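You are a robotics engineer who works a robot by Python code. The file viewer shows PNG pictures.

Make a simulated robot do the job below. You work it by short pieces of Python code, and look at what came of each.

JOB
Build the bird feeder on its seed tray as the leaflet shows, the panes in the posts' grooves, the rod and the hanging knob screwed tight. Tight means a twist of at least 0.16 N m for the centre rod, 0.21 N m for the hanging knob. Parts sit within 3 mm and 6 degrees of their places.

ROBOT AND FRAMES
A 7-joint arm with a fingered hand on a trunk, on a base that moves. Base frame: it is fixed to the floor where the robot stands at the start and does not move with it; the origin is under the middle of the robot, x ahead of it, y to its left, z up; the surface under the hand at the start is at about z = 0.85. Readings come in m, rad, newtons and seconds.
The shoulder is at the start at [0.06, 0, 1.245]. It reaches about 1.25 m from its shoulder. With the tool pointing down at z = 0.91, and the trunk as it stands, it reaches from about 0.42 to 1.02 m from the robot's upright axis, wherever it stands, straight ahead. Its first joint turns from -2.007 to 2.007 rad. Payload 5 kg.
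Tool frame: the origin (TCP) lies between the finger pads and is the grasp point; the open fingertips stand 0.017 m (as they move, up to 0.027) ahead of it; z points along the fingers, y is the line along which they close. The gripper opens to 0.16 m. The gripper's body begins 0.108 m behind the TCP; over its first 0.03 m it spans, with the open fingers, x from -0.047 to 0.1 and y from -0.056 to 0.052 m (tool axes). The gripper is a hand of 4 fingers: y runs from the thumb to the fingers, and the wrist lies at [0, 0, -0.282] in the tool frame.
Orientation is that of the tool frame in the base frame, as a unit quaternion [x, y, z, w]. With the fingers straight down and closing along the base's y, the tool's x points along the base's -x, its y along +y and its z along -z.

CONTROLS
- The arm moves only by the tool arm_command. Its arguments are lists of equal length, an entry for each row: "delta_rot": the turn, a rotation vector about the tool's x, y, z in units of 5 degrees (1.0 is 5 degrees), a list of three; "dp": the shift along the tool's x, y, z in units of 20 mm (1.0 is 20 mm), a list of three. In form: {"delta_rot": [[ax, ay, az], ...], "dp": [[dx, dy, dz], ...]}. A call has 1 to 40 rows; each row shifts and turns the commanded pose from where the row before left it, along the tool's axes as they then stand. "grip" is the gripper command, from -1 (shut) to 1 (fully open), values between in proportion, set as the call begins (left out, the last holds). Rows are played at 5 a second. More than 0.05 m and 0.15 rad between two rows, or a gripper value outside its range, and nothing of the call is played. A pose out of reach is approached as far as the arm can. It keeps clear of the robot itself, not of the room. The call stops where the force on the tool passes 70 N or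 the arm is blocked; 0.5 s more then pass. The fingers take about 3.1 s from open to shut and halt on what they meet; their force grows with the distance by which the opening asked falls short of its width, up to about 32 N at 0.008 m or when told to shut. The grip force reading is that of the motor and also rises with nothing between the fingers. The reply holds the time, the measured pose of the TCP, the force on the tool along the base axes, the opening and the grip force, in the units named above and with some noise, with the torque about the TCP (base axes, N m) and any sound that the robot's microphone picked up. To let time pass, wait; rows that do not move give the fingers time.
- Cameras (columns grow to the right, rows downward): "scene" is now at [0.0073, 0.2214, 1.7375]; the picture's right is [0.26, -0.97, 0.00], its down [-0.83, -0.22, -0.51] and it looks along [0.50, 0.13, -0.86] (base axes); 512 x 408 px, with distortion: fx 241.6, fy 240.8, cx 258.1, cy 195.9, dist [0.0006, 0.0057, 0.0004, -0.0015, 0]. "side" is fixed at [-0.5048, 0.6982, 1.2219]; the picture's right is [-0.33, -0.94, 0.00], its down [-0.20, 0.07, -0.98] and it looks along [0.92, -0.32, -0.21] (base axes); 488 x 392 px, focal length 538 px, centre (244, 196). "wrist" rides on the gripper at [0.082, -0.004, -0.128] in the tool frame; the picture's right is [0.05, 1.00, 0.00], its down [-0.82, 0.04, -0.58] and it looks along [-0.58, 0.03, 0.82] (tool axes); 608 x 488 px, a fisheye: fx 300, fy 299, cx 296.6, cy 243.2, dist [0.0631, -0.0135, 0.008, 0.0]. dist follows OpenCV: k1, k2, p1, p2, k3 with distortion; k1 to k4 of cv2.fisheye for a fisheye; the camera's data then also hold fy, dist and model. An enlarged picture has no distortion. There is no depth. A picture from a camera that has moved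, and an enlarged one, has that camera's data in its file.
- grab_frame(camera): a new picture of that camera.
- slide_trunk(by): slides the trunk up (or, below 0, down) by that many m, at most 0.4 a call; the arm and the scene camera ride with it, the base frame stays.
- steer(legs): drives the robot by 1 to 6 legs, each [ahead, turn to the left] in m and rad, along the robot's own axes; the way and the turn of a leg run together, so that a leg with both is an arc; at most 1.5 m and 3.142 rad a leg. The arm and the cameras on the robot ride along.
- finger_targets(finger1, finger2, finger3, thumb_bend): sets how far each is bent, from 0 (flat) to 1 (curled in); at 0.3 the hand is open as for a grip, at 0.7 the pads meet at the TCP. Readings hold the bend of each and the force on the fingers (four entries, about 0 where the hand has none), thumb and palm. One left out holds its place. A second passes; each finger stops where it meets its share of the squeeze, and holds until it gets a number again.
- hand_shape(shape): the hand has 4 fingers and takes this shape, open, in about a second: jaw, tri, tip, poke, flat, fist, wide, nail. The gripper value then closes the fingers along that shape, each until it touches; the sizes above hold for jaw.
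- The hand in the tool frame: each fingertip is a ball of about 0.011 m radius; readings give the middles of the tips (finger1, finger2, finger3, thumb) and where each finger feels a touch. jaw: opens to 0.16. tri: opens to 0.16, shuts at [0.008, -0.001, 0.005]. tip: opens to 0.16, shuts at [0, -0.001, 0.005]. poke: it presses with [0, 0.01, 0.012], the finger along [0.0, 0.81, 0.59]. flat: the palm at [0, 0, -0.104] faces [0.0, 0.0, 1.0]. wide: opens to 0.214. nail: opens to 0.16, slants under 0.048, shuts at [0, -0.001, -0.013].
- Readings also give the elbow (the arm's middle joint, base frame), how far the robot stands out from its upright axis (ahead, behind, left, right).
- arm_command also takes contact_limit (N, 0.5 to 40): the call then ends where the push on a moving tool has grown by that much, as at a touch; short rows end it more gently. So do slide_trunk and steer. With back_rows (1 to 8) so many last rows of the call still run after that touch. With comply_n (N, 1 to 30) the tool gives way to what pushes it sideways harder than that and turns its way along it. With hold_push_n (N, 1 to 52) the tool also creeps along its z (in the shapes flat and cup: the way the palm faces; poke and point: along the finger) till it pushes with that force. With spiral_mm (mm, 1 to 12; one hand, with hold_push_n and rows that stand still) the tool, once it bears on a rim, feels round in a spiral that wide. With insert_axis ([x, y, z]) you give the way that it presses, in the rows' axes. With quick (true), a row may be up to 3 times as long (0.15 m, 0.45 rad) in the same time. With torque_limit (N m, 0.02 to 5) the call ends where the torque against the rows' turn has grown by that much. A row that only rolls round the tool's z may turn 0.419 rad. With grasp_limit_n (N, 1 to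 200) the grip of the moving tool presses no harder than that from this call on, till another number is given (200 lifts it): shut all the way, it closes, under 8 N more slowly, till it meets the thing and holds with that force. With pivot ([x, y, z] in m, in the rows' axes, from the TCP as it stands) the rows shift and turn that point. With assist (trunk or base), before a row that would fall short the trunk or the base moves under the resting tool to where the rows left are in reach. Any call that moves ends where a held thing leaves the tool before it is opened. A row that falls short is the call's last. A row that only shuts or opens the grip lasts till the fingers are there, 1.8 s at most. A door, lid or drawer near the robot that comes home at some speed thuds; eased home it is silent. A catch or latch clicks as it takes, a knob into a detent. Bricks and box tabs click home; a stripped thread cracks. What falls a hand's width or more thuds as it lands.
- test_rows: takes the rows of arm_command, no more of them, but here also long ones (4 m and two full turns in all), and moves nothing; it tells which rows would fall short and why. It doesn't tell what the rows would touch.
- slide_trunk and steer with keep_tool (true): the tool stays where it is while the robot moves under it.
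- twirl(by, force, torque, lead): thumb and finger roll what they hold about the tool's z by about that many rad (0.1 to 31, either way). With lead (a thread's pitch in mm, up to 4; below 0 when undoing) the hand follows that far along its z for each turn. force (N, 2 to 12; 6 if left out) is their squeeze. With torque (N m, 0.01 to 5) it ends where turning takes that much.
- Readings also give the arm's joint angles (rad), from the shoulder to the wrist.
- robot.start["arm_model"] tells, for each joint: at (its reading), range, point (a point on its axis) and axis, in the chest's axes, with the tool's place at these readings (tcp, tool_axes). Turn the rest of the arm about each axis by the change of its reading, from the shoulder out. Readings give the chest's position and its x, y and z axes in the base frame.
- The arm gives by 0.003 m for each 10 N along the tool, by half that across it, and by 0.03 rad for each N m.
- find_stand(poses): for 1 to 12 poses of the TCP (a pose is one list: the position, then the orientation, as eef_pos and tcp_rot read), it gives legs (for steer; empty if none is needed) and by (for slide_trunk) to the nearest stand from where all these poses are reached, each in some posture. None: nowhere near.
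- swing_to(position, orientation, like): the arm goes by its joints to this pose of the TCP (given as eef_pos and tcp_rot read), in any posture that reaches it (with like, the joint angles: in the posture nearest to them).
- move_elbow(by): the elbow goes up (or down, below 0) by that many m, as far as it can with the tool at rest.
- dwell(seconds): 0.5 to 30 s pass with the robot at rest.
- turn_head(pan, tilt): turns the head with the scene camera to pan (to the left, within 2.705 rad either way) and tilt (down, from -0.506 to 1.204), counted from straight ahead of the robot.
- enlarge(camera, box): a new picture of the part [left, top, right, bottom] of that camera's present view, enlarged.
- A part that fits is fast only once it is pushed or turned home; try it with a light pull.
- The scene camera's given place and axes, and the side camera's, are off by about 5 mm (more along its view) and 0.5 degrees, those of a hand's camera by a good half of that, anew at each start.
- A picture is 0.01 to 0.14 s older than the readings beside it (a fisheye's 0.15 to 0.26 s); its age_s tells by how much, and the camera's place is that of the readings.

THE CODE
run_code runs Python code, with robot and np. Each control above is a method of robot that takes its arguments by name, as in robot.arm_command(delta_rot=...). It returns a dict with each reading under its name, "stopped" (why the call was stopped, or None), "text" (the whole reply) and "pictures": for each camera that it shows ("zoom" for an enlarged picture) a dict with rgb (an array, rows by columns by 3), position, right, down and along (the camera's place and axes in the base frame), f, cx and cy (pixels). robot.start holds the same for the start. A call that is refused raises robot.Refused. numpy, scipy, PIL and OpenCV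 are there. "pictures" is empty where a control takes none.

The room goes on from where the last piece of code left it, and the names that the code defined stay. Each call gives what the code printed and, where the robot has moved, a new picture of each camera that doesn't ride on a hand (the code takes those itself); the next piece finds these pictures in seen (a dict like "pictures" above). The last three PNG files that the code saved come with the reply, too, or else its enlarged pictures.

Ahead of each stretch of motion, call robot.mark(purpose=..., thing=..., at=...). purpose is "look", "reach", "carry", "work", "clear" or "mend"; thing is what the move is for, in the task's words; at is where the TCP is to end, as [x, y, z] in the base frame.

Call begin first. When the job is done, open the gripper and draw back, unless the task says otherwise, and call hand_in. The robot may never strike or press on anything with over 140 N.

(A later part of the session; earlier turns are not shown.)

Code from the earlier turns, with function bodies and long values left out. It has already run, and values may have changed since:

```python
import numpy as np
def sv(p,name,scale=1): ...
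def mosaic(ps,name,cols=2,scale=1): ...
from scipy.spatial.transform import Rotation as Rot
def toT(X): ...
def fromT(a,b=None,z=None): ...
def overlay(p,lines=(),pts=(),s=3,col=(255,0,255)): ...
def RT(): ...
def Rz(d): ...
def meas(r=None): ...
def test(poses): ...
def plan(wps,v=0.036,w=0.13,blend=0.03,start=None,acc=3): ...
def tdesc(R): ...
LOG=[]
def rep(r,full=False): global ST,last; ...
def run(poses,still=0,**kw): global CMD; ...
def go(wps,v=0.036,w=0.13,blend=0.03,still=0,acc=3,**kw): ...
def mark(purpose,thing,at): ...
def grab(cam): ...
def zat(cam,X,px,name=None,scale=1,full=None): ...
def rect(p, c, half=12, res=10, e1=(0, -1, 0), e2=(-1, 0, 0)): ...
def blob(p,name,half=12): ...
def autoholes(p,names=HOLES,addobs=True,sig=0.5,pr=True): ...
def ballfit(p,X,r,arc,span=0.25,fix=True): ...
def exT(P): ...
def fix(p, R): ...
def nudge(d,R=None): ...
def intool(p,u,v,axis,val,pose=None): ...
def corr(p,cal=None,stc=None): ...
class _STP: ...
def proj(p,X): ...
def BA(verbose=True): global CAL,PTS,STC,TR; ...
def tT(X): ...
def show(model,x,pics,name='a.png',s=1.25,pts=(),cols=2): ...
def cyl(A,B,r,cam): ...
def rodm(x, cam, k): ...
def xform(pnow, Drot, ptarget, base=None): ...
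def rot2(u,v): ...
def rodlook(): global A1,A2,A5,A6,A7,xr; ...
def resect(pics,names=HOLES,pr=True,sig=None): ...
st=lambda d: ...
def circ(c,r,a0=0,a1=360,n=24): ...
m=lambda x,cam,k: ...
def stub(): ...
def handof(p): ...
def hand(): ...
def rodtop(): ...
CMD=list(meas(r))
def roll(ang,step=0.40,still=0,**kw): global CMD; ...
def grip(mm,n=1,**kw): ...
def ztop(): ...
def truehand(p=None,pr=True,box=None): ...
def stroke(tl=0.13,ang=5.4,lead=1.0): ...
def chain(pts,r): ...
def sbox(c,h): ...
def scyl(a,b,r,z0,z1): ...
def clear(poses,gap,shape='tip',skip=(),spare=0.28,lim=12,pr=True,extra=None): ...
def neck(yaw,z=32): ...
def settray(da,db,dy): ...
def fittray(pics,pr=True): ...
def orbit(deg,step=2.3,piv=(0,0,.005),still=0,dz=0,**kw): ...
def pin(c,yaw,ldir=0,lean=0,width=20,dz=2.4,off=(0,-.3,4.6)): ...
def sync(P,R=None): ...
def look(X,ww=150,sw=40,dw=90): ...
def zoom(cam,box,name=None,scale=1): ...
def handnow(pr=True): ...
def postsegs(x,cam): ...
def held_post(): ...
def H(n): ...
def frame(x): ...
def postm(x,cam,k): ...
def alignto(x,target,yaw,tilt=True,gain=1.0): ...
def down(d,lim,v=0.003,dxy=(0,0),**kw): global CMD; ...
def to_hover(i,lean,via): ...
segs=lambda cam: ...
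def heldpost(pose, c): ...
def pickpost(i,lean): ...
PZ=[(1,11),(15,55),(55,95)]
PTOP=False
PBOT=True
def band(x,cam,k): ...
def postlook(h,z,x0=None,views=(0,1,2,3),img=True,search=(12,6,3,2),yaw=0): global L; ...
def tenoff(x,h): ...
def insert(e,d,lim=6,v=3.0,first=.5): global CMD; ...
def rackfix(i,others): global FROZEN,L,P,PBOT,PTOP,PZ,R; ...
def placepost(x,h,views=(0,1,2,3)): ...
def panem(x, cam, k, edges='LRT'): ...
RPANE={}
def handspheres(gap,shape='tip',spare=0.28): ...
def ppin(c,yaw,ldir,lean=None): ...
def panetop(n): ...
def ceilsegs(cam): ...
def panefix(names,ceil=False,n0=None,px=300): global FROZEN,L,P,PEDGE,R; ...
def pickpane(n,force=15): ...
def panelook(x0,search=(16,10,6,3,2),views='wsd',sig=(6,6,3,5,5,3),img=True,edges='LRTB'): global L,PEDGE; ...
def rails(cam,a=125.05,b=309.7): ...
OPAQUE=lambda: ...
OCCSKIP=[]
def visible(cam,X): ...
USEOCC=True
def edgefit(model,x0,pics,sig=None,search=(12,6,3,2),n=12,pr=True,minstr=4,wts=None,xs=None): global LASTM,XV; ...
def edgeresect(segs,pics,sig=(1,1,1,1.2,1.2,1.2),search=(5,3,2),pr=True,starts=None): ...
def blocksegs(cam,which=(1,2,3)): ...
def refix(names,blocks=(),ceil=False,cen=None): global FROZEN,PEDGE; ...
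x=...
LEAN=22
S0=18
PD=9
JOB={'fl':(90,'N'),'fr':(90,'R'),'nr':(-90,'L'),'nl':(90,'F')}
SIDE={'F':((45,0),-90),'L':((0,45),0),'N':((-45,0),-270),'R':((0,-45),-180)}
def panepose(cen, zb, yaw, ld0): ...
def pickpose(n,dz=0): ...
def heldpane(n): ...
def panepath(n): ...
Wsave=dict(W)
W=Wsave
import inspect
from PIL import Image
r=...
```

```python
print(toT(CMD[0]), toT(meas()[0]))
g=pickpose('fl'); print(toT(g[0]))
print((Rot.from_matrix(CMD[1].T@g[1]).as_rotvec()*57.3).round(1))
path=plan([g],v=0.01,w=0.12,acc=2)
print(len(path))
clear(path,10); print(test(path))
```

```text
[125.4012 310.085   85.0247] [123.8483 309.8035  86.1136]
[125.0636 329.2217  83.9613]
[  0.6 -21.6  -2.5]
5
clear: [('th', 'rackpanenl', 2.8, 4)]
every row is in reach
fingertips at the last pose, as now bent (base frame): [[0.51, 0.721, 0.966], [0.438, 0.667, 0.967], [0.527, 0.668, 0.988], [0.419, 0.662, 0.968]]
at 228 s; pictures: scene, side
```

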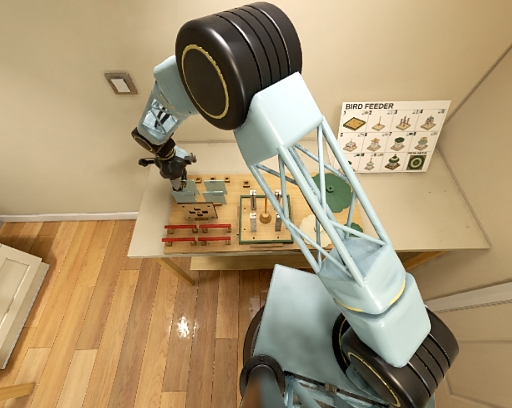

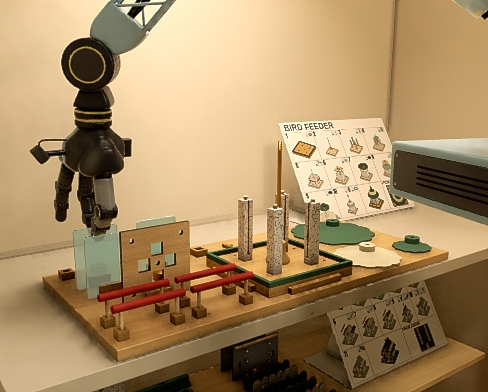

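```python
mark('reach','pane',g[0])
r=grip(11)
r=go([g],v=0.01,w=0.12,acc=2,still=3)
x=panelook(RPANE['fl'][:6],views='sd',edges='LRT',sig=(1,1,.3,2,.3,.3),search=(6,3,2))
panefix(['fl','nl'],ceil=True)
```

```text
t 229.8 T [123.7 309.7  86. ] yaw -90.08 ldir 175 lean 6.74 | err mm [-1.7 -0.3  1. ] F [-0.5  0.2 -0.5] M [0.01 0.01 0.03] gap 11.7 gf 0.0 
   > mean force: [0.07, -0.41, 0.83]
   > joints allow a turn about the tool's z of: [2.967, -4.538]
t 231.6 T [122.3 328.6  85. ] yaw -89.03 ldir 106 lean 22.57 | err mm [-2.7 -0.6  1.1] F [ 0.9 -0.1  1.2] M [ 0.01  0.02 -0.01] gap 11.0 gf 0.0 
   > mean force: [-0.14, 0.27, 0.26]
   > joints allow a turn about the tool's z of: [2.618, -4.363]
fit [124.42 309.97 -18.26   1.85   0.02   0.38] sd [0.22 0.1  0.15 0.17 0.09 0.15] n [69, 79] med px 0.11 inl 145
fit [ 0.67 -1.6  -2.58  0.36 -0.43  0.52] sd [0.08 0.25 0.17 1.18 1.   1.1 ] n [119] med px 0.34 inl 82
  true hand [124.37 326.07  81.76] yaw -88.95 ldir 106 lean 22.55 | cam-read [123.71 327.67  84.34] | cmd [125.06 329.22  83.96] yaw -88.84 ldir 106 lean 22.75
at 232 s; pictures: scene, side, a.png
```

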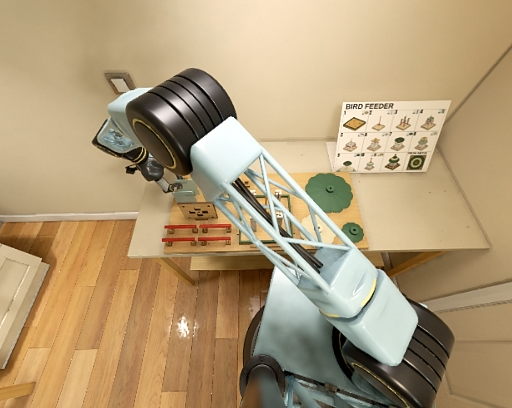

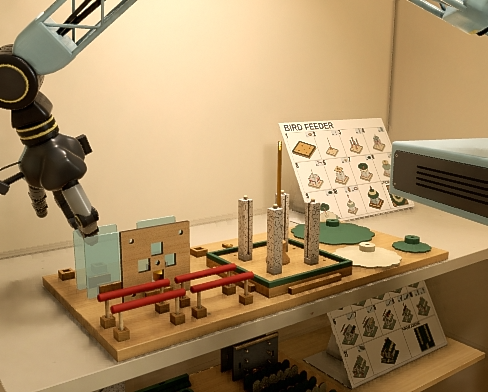

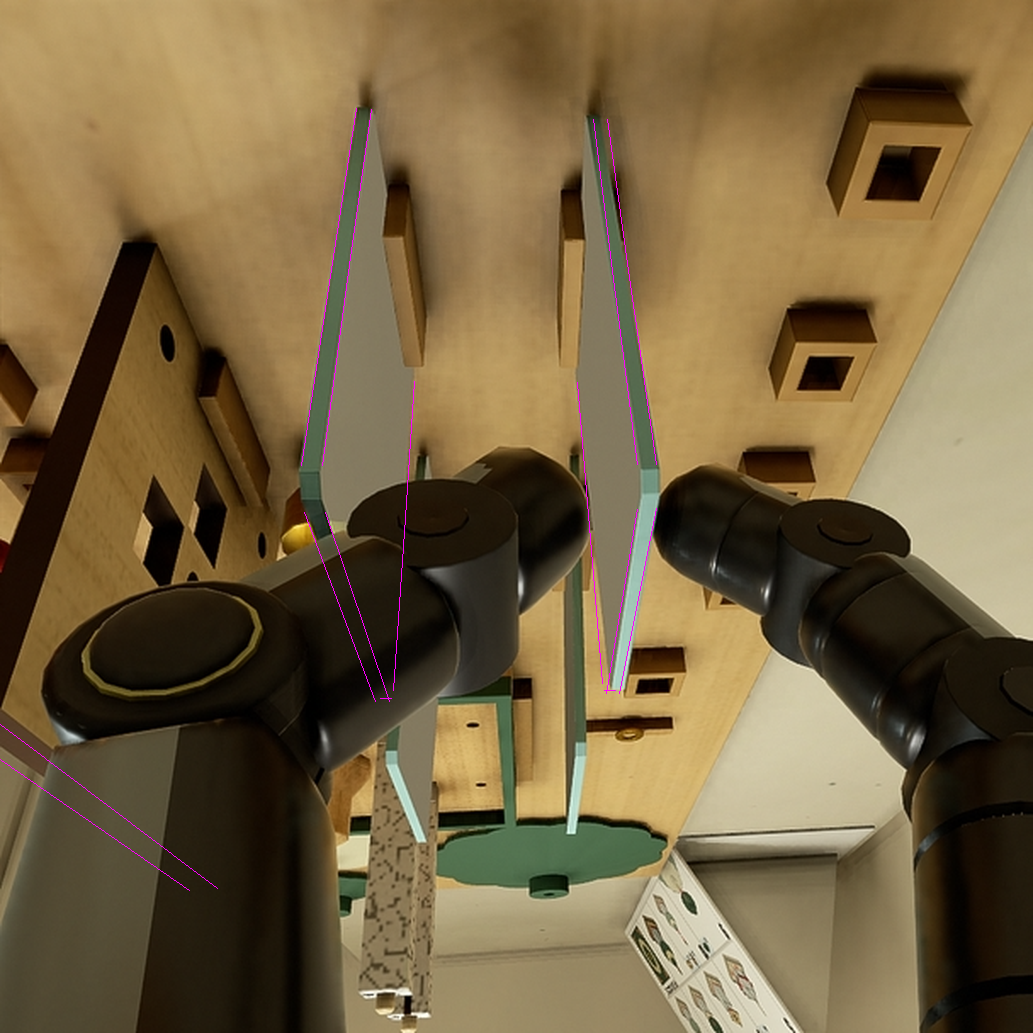

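```python
r=grip(0,grasp_limit_n=25)
path=panepath('fl')
mark('carry','pane',path[-1][0])
print([toT(p[0]).round(1) for p in path])
full=plan(path[:-1],v=0.03,w=0.13)
print(len(full)); clear(full,3,extra=heldpane('fl')); print(test(full[:40]))
x=panelook(RPANE['fl'][:6],views='wsd',edges='LRT',sig=(1,1,.3,2,.3,.5),search=(6,3,2))
```

```text
t 232.7 T [122.3 328.6  84.9] yaw -89.03 ldir 106 lean 22.53 | err mm [-2.7 -0.6  1. ] F [-0.4  0.3 -1.1] M [-0.01  0.01  0.05] gap 0.0 gf 25.0 
   > mean force: [-0.04, 0.16, 0.33]
   > touch: [-, [-0.0003, 0.0021, 0.0046], -, [0.0002, -0.001, 0.0047]]
   > joints allow a turn about the tool's z of: [2.618, -4.363]
[array([124.7, 329.2, 127.3]), array([146.4, 299.2, 212.3]), array([133.7,  44.1, 244.3]), array([ 49.1, -94.8, 244.3]), array([-56.6, -64. , 244.3]), array([-44.7, -19.7, 240.3]), array([-44.7, -19.7, 228.3])]
34
clear: [('held', 'board', 9.8, 0), ('held', 'postNR', 10.8, 33), ('held', 'postNL', 10.8, 33), ('th', 'rackpanenl', 11.8, 0)]
every row is in reach
fingertips at the last pose, as now bent (base frame): [[0.261, 0.216, 1.136], [0.354, 0.283, 1.122], [0.245, 0.269, 1.159], [0.374, 0.288, 1.123]]
fit [123.84 311.52 -18.4    0.28  -0.44   0.31] sd [0.11 0.13 0.17 0.08 0.11 0.09] n [83, 53, 77] med px 0.28 inl 162
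at 233 s; pictures: scene, side, a.png
```

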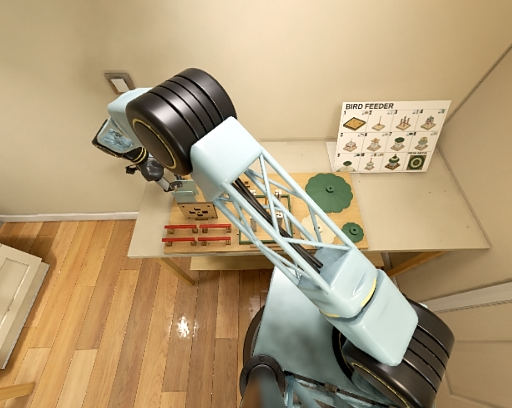

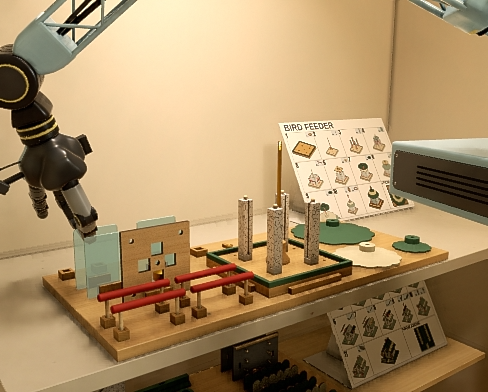

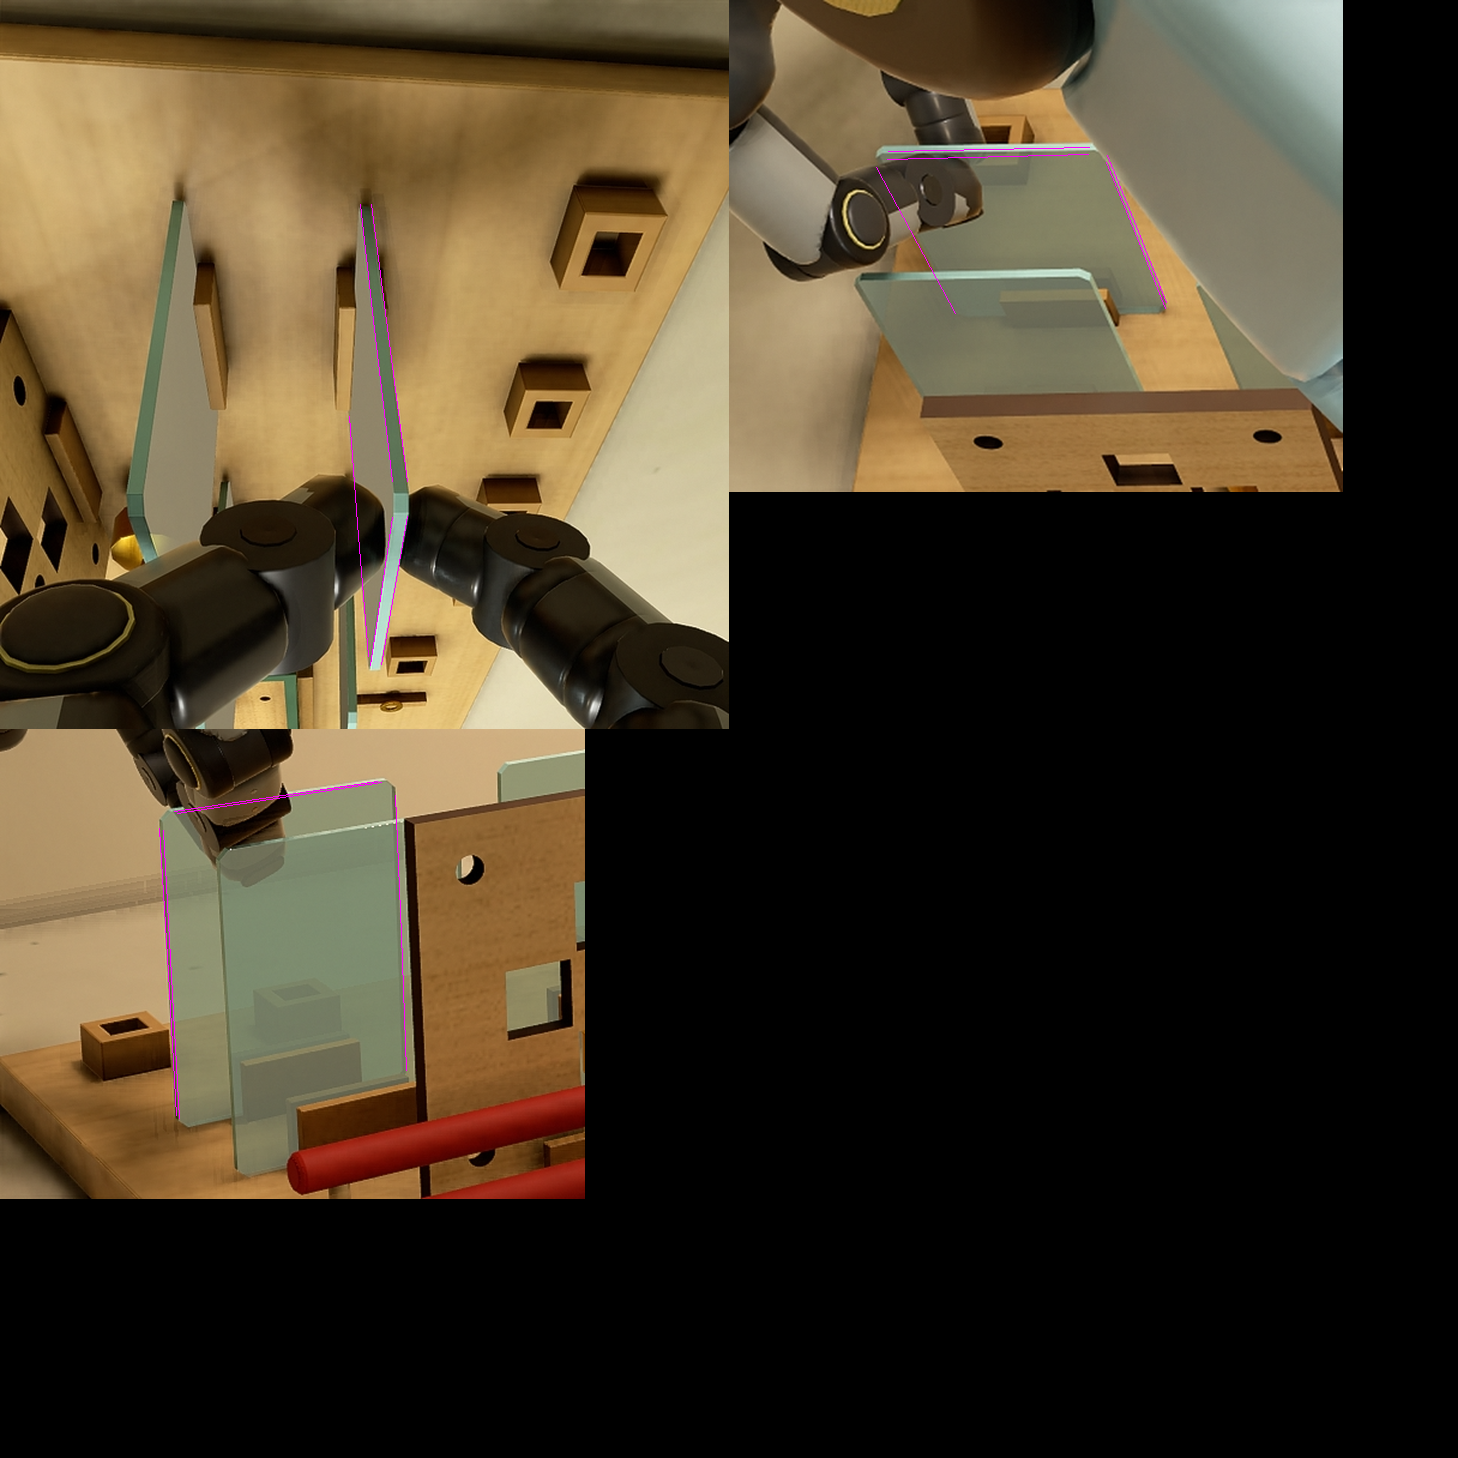

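```python
r=run(full,still=4)
p=zat('wrist',fromT(-30,0,60),330); sv(p,'b.png',1.5)
```

```text
t 240.5 T [-48.1 -18.8 239.2] yaw 90.97 ldir -75 lean 22.61 | err mm [-3.4  0.9 -1. ] F [ 0.1  0.5 -0.1] M [ 0.   -0.05  0.01] gap 0.0 gf 25.6 
   > mean force: [0.06, -0.12, -0.5]
   > touch: [-, [0.0002, 0.0014, 0.005], -, [-0.0003, -0.0008, 0.0047]]
   > joints allow a turn about the tool's z of: [0.175, -5.934]
at 241 s; pictures: scene, side, b.png
```

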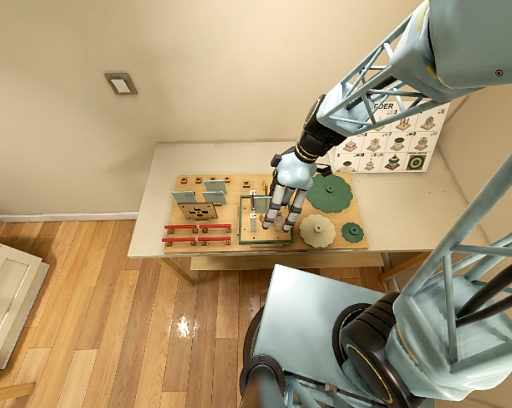

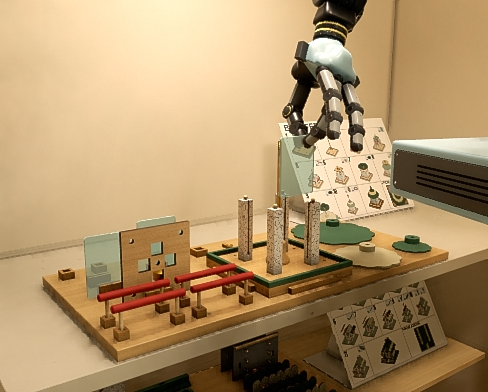

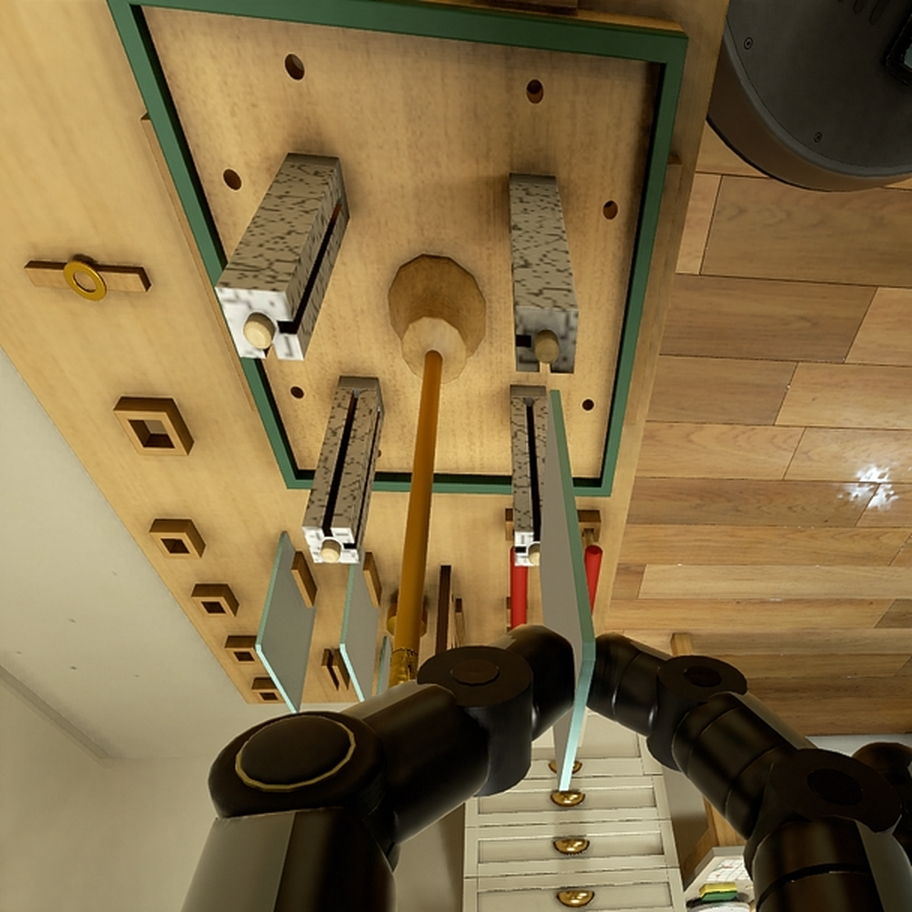

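```python
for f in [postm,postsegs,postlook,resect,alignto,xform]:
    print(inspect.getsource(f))
print(PZ,PBOT,PTOP)
P,R,p,ob=truehand()
x=panelook([-48,0,138,0,0,0],edges='LRTB',sig=(4,4,3,2,2,2))
```

```text
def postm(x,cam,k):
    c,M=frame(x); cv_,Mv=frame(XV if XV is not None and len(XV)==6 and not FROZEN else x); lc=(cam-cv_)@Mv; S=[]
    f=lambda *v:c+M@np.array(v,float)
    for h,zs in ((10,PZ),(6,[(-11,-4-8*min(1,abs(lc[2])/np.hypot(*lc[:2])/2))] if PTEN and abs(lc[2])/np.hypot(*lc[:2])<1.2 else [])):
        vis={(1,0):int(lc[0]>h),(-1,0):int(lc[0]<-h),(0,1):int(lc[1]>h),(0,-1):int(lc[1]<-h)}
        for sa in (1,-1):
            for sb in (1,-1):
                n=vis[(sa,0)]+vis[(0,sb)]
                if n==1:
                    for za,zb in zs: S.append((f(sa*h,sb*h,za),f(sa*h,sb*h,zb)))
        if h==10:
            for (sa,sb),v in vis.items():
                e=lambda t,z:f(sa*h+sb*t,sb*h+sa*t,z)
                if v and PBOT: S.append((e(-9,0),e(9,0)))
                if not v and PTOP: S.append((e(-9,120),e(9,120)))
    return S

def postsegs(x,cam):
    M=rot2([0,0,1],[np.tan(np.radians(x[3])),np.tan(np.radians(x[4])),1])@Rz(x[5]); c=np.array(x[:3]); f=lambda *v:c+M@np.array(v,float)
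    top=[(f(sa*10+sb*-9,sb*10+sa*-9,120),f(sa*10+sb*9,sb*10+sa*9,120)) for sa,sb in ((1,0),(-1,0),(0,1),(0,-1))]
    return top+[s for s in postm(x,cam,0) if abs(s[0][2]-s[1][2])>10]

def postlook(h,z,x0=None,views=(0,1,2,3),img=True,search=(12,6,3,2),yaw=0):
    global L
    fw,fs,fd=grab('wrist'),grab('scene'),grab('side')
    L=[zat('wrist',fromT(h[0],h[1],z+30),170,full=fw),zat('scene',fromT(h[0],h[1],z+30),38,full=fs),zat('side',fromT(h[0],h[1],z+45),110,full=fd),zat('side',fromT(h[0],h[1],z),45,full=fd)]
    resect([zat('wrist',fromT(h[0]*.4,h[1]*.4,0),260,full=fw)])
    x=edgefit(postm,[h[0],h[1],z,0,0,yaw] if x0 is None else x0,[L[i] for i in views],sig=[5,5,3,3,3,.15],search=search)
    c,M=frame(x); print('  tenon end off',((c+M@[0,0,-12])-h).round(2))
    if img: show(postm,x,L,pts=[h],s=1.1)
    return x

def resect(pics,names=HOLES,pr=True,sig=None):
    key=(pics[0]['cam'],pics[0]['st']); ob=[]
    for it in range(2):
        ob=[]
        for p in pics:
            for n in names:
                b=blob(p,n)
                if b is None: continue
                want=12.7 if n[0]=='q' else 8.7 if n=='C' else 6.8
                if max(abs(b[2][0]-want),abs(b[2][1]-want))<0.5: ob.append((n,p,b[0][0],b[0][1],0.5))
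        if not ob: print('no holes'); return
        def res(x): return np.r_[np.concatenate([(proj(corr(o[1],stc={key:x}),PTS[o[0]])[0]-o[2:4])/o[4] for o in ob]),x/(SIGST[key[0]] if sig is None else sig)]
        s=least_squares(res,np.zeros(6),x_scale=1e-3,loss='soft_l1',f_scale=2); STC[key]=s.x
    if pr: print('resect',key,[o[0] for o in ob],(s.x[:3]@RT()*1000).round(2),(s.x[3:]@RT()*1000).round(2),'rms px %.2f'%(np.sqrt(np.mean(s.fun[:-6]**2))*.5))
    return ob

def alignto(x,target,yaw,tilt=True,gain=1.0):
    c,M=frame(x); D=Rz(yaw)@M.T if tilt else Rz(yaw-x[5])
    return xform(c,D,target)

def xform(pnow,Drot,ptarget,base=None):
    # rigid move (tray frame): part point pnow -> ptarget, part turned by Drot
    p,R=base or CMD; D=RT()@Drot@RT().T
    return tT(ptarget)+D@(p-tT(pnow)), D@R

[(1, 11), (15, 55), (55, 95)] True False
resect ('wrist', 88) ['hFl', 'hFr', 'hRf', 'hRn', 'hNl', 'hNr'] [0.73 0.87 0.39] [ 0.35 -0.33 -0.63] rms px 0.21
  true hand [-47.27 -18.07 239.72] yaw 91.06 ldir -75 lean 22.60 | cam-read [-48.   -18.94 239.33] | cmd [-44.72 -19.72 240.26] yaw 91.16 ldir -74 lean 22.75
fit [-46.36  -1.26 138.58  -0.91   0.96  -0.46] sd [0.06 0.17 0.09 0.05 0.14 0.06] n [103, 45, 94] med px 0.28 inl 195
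at 241 s; pictures: a.png
```

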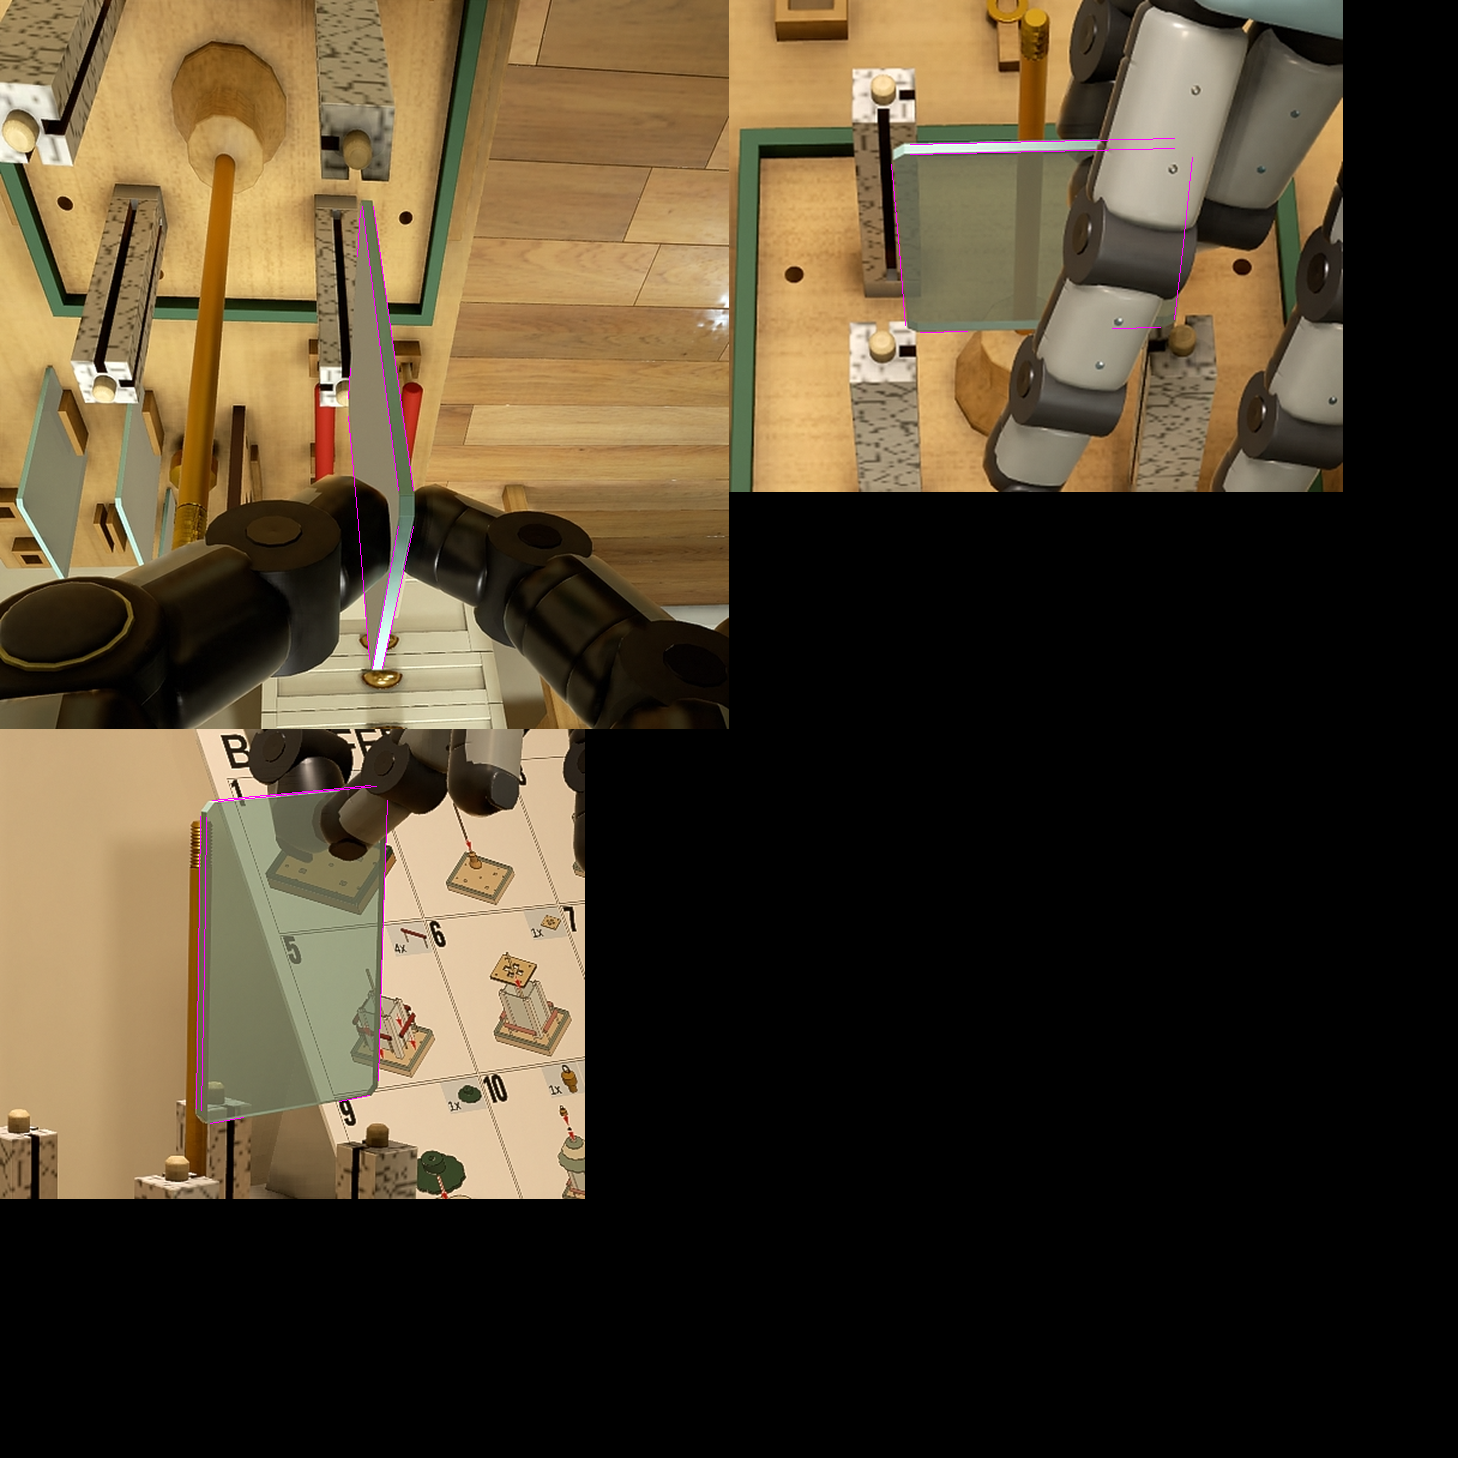

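```python
SG={'FL':(1,1),'FR':(1,-1),'NL':(-1,1),'NR':(-1,-1)}
PT0={k:np.array([45.*v[0],45.*v[1],0.]) for k,v in SG.items()}
def topm(x,cam,k):
    # x: a,b,yaw of the post's top; grooves face the neighbours
    sa,sb=np.sign(x[0]),np.sign(x[1]); M=Rz(x[2]); f=lambda u,v,z=120:np.array([x[0],x[1],0])+M@np.array([sa*u,sb*v,z],float)
    lc=(cam-f(0,0))@M*np.array([sa,sb,1]); S=[]
    S+=[(f(10,-9),f(10,9)),(f(-9,10),f(9,10)),(f(-10,-9),f(-10,-3)),(f(-10,3),f(-10,9)),(f(-9,-10),f(-3,-10)),(f(3,-10),f(9,-10))] if abs(lc[2])>.5*np.hypot(*lc[:2]) else []
    vis={(1,0):int(lc[0]>10),(-1,0):int(lc[0]<-10),(0,1):int(lc[1]>10),(0,-1):int(lc[1]<-10)}
    for u in (1,-1):
        for v in (1,-1):
            if vis[(u,0)]+vis[(0,v)]==1: S.append((f(u*10,v*10,100),f(u*10,v*10,118)))
    for s in (1,-1):
        if lc[0]<-25: S.append((f(-10,s*1.9,100),f(-10,s*1.9,118)))
        if lc[1]<-25: S.append((f(s*1.9,-10,100),f(s*1.9,-10,118)))
    return S
def toplook(names,views='wsd',img=True,search=(6,4,3,2)):
    global USEOCC
    fw,fs,fd=grab('wrist'),grab('scene'),grab('side'); ims=[]
    for n in names:
        c=np.r_[PT0[n][:2],116]; Lp=[]
        if 'w' in views: Lp.append(zat('wrist',tT(c),100,full=fw))
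        if 's' in views: Lp.append(zat('scene',tT(c),40,full=fs))
        if 'd' in views: Lp.append(zat('side',tT(c),70,full=fd))
        global OCCSKIP
        o=OCCSKIP; OCCSKIP=tuple(o)+('post'+n,)
        x=edgefit(topm,PT0[n],Lp,sig=(1.5,1.5,1.5),search=search,n=8); OCCSKIP=o; PT0[n]=x
        for k,p in enumerate(Lp):
            im=overlay(p,[tT(np.array(S)) for S in topm(x,toT(corr(p)['position']),k)],s=2); u,v=proj(corr(p),tT(c))[0]*2; ims.append(im.crop((u-220,v-220,u+220,v+220)))
    if img: mosaic(ims,'b.png',cols=len(views))
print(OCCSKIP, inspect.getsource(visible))
toplook(['NL','NR'])
```

```text
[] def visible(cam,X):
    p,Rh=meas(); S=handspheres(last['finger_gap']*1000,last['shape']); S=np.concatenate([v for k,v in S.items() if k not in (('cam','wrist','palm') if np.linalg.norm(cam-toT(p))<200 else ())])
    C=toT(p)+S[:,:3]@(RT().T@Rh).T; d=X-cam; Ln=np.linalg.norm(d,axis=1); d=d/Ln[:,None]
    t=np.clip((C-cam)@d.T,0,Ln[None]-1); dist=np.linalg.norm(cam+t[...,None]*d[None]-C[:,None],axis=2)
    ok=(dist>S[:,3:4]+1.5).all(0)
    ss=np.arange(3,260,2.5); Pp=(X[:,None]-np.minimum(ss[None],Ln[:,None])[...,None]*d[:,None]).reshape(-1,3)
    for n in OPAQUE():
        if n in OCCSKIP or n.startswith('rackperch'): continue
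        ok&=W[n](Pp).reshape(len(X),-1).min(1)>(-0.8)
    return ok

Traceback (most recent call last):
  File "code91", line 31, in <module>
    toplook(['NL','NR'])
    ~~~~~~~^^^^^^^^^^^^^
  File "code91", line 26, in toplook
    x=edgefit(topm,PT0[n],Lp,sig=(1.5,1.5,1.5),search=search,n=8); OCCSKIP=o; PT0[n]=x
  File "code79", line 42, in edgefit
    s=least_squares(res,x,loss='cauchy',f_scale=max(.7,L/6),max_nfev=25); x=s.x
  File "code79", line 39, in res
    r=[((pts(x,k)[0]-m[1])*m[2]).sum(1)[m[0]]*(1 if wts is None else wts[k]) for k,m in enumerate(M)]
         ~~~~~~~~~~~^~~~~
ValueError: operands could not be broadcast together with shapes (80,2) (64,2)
at 241 s; pictures: 717_zoom.png, 718_zoom.png, 719_zoom.png
```

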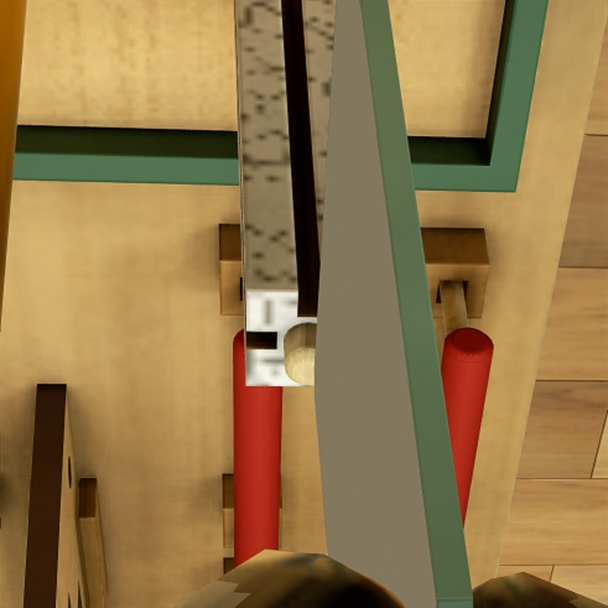

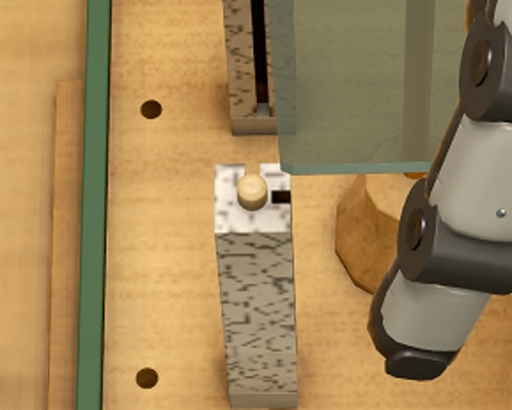

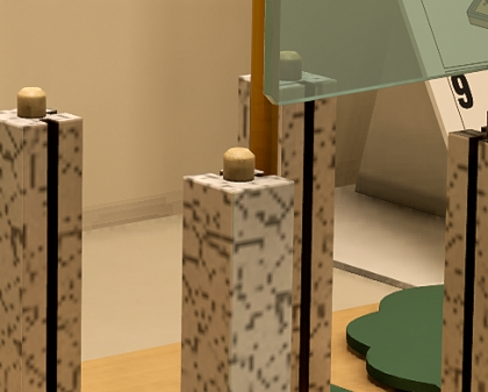

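```python
OCCSKIP=[]
def topm(x,cam,k):
    sa,sb=np.sign(x[0]),np.sign(x[1]); M=Rz(x[2]); f=lambda u,v,z=120:np.array([x[0],x[1],0])+M@np.array([sa*u,sb*v,z],float)
    lc=(cam-np.array([45*sa,45*sb,120]))*np.array([sa,sb,1]); S=[]
    S+=[(f(10,-9),f(10,9)),(f(-9,10),f(9,10)),(f(-10,-9),f(-10,-3)),(f(-10,3),f(-10,9)),(f(-9,-10),f(-3,-10)),(f(3,-10),f(9,-10))] if abs(lc[2])>.5*np.hypot(*lc[:2]) else []
    vis={(1,0):int(lc[0]>10),(-1,0):int(lc[0]<-10),(0,1):int(lc[1]>10),(0,-1):int(lc[1]<-10)}
    for u in (1,-1):
        for v in (1,-1):
            if vis[(u,0)]+vis[(0,v)]==1: S.append((f(u*10,v*10,100),f(u*10,v*10,118)))
    for s in (1,-1):
        if lc[0]<-25: S.append((f(-10,s*1.9,100),f(-10,s*1.9,118)))
        if lc[1]<-25: S.append((f(s*1.9,-10,100),f(s*1.9,-10,118)))
    return S
toplook(['NL','NR'])
```

```text
fit [-44.78  45.74  -0.4 ] sd [0.04 0.06 0.22] n [52, 58, 16] med px 0.47 inl 88
fit [-44.86 -44.54   0.05] sd [0.04 0.04 0.26] n [58, 30, 31] med px 0.47 inl 80
at 241 s; pictures: b.png
```

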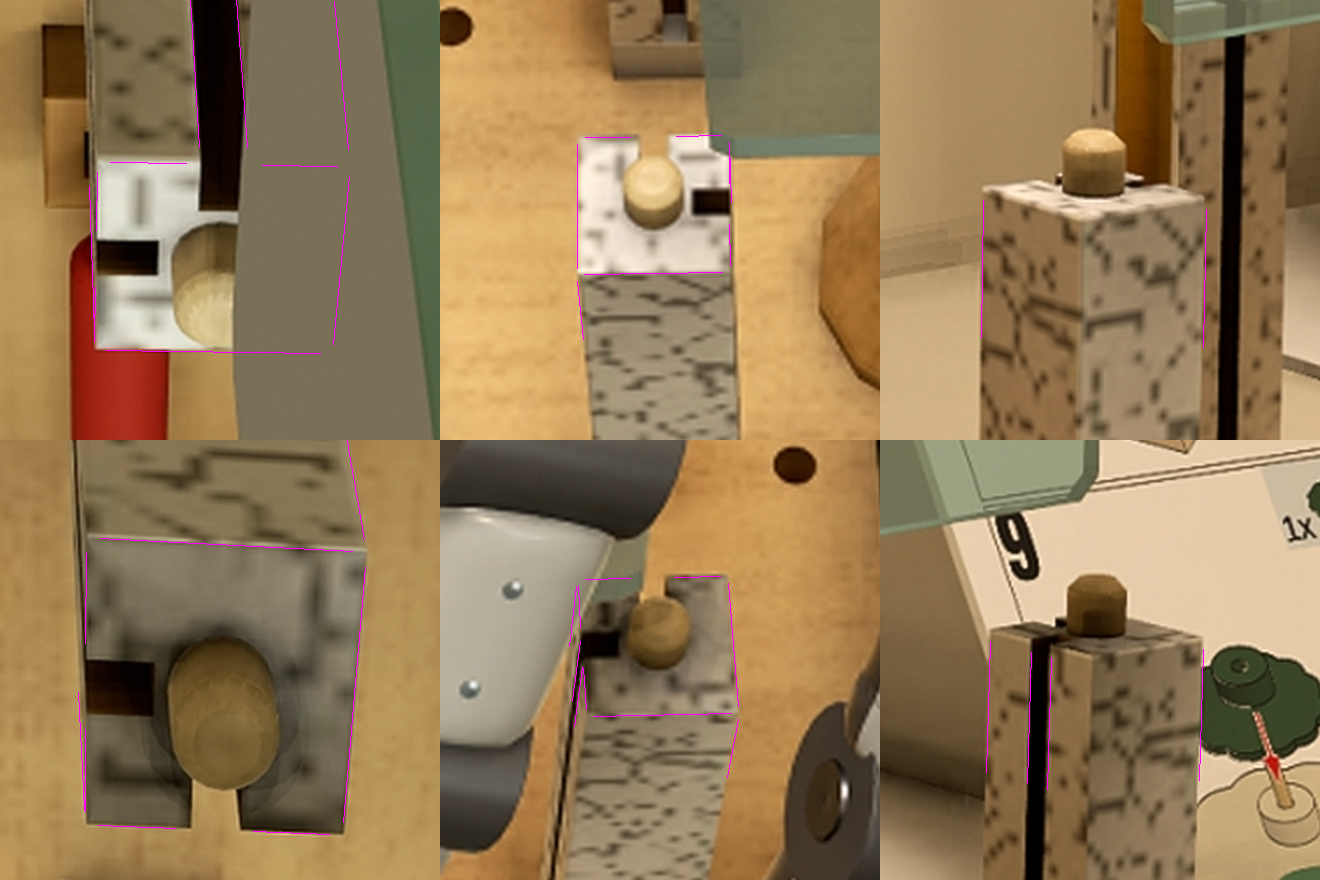

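```python
PAIR={'N':('NR','NL'),'F':('FR','FL'),'L':('NL','FL'),'R':('NR','FR')}
def target(s):
    A,B=[PT0[n][:2] for n in PAIR[s]]; d=B-A; yw=np.degrees(np.arctan2(d[1],d[0]))-90
    return (A+B)/2,yw
def perr(x,s):
    c,yw=target(s); cc,M=frame(x); u=Rz(yw)
    e=[(cc+M@[0,sb*37,0]-np.r_[c,0]-u@[0,sb*37,0])@u for sb in (1,-1)]
    print('  corner errors (across, along, z):',np.round(e,2).tolist(),' tilt across/along',(np.degrees(M[:,2]@u)[:2]).round(2))
    return cc[:2]-c
c,yw=target('N'); print(c,yw); perr(x,'N')
g=alignto(x,[c[0],c[1],123.5],yw); print(toT(g[0]))
r=go([g],v=0.008,acc=2,still=4)
P,R,p,ob=truehand()
x=panelook([c[0],c[1],123.5,0,0,yw],edges='LRTB',sig=(2,2,2,1,1,1),search=(10,6,3,2)); perr(x,'N')
```

```text
[-44.8191   0.6016] -0.04795907874907357
  corner errors (across, along, z): [[-1.27, -1.87, 137.97], [-1.81, -1.86, 139.2]]  tilt across/along [-0.91  0.96]
[-41.4271 -19.532  224.8159]
t 242.0 T [-45.1 -19.  225.6] yaw 91.35 ldir -74 lean 23.75 | err mm [-3.6  0.5  0.8] F [ 0.1 -1.  -0.1] M [-0.   -0.04  0.  ] gap 0.0 gf 25.1 
   > mean force: [-0.08, 0.18, -0.13]
   > touch: [-, [0.0003, 0.0018, 0.0047], -, [0.0, -0.0005, 0.0034]]
   > joints allow a turn about the tool's z of: [0.349, -5.934]
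resect ('wrist', 89) ['hFl', 'hFr', 'hRf', 'hRn', 'hNl', 'hNr'] [ 1.04 -0.46  0.21] [-0.21 -0.41 -0.43] rms px 0.15
  true hand [-43.94 -17.56 224.87] yaw 91.44 ldir -74 lean 23.67 | cam-read [-44.98 -17.1  224.66] | cmd [-41.43 -19.53 224.82] yaw 91.45 ldir -73 lean 23.93
fit [-44.03   0.63 124.03  -0.41  -0.05   0.01] sd [0.07 0.14 0.1  0.05 0.12 0.07] n [106, 54, 80] med px 0.27 inl 197
  corner errors (across, along, z): [[0.75, 0.03, 124.06], [0.83, 0.03, 123.99]]  tilt across/along [-0.41 -0.05]
at 242 s; pictures: scene, side, a.png
```

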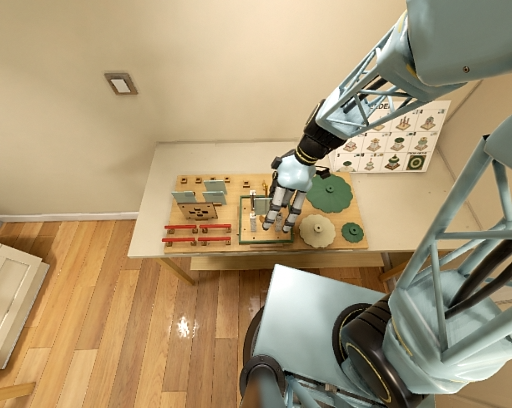

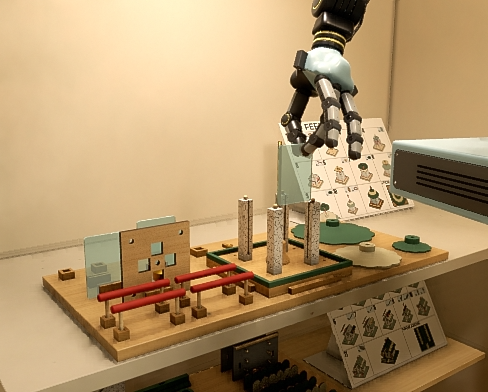

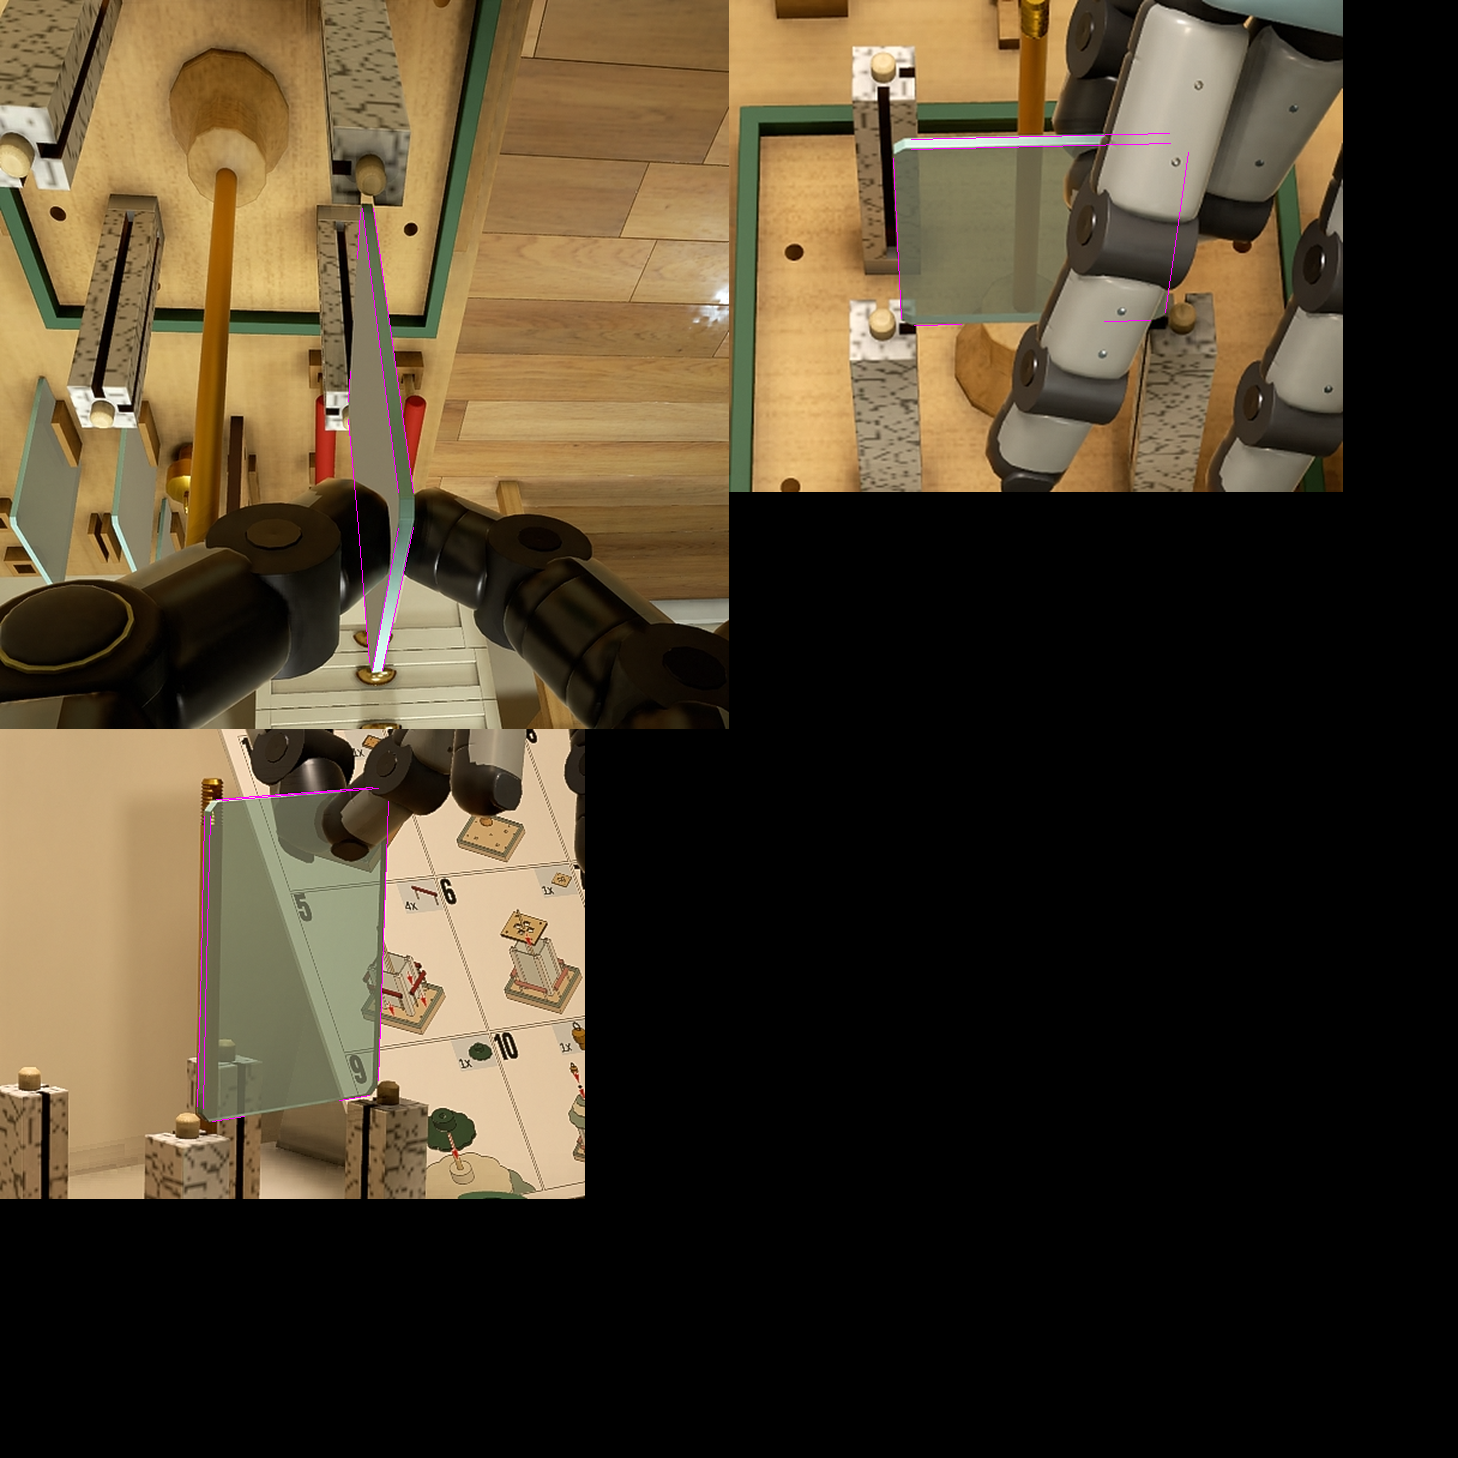

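```python
def closeup(x,s,name='b.png'):
    cc,M=frame(x); fw,fs,fd=grab('wrist'),grab('scene'),grab('side'); ims=[]
    for sb in (1,-1):
        X=tT(cc+M@[0,sb*37,0])
        for cam,f,px in (('wrist',fw,100),('scene',fs,40),('side',fd,70)):
            p=zat(cam,X,px,full=f); im=overlay(p,[],s=2); u,v=proj(corr(p),X)[0]*2; ims.append(im.crop((u-220,v-220,u+220,v+220)))
    mosaic(ims,name,cols=3)
r=run([nudge([-0.6,0,-1.2]),nudge([-0.9,0,-2.6])],still=3)
P,R,p,ob=truehand()
x=panelook([c[0],c[1],121.5,-.4,0,yw],edges='LRTB',sig=(2,2,2,1,1,1),search=(8,5,3,2),img=False); perr(x,'N'); closeup(x,'N')
```

```text
t 243.1 T [-46.7 -17.9 222.1] yaw 91.35 ldir -74 lean 23.75 | err mm [-4.4  1.6 -0.1] F [ 0.1 -0.3  0.2] M [0.02 0.02 0.  ] gap 0.0 gf 25.2 
   > mean force: [-0.07, 0.14, -0.55]
   > touch: [-, [0.0, 0.0014, 0.0046], -, [0.0009, -0.0014, 0.0043]]
   > joints allow a turn about the tool's z of: [0.349, -5.934]
resect ('wrist', 90) ['hFl', 'hFr', 'hRf', 'hRn', 'hNl', 'hNr'] [0.48 1.67 0.41] [ 0.5  -0.22 -0.17] rms px 0.17
  true hand [-44.59 -17.28 221.74] yaw 91.42 ldir -73 lean 23.63 | cam-read [-45.07 -18.94 221.34] | cmd [-42.33 -19.53 222.22] yaw 91.45 ldir -73 lean 23.93
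fit [-44.88   0.52 120.7   -0.32   0.03   0.09] sd [0.06 0.12 0.09 0.04 0.11 0.06] n [104, 52, 93] med px 0.18 inl 231
  corner errors (across, along, z): [[-0.15, -0.08, 120.68], [0.03, -0.08, 120.72]]  tilt across/along [-0.32  0.03]
at 243 s; pictures: scene, side, b.png
```

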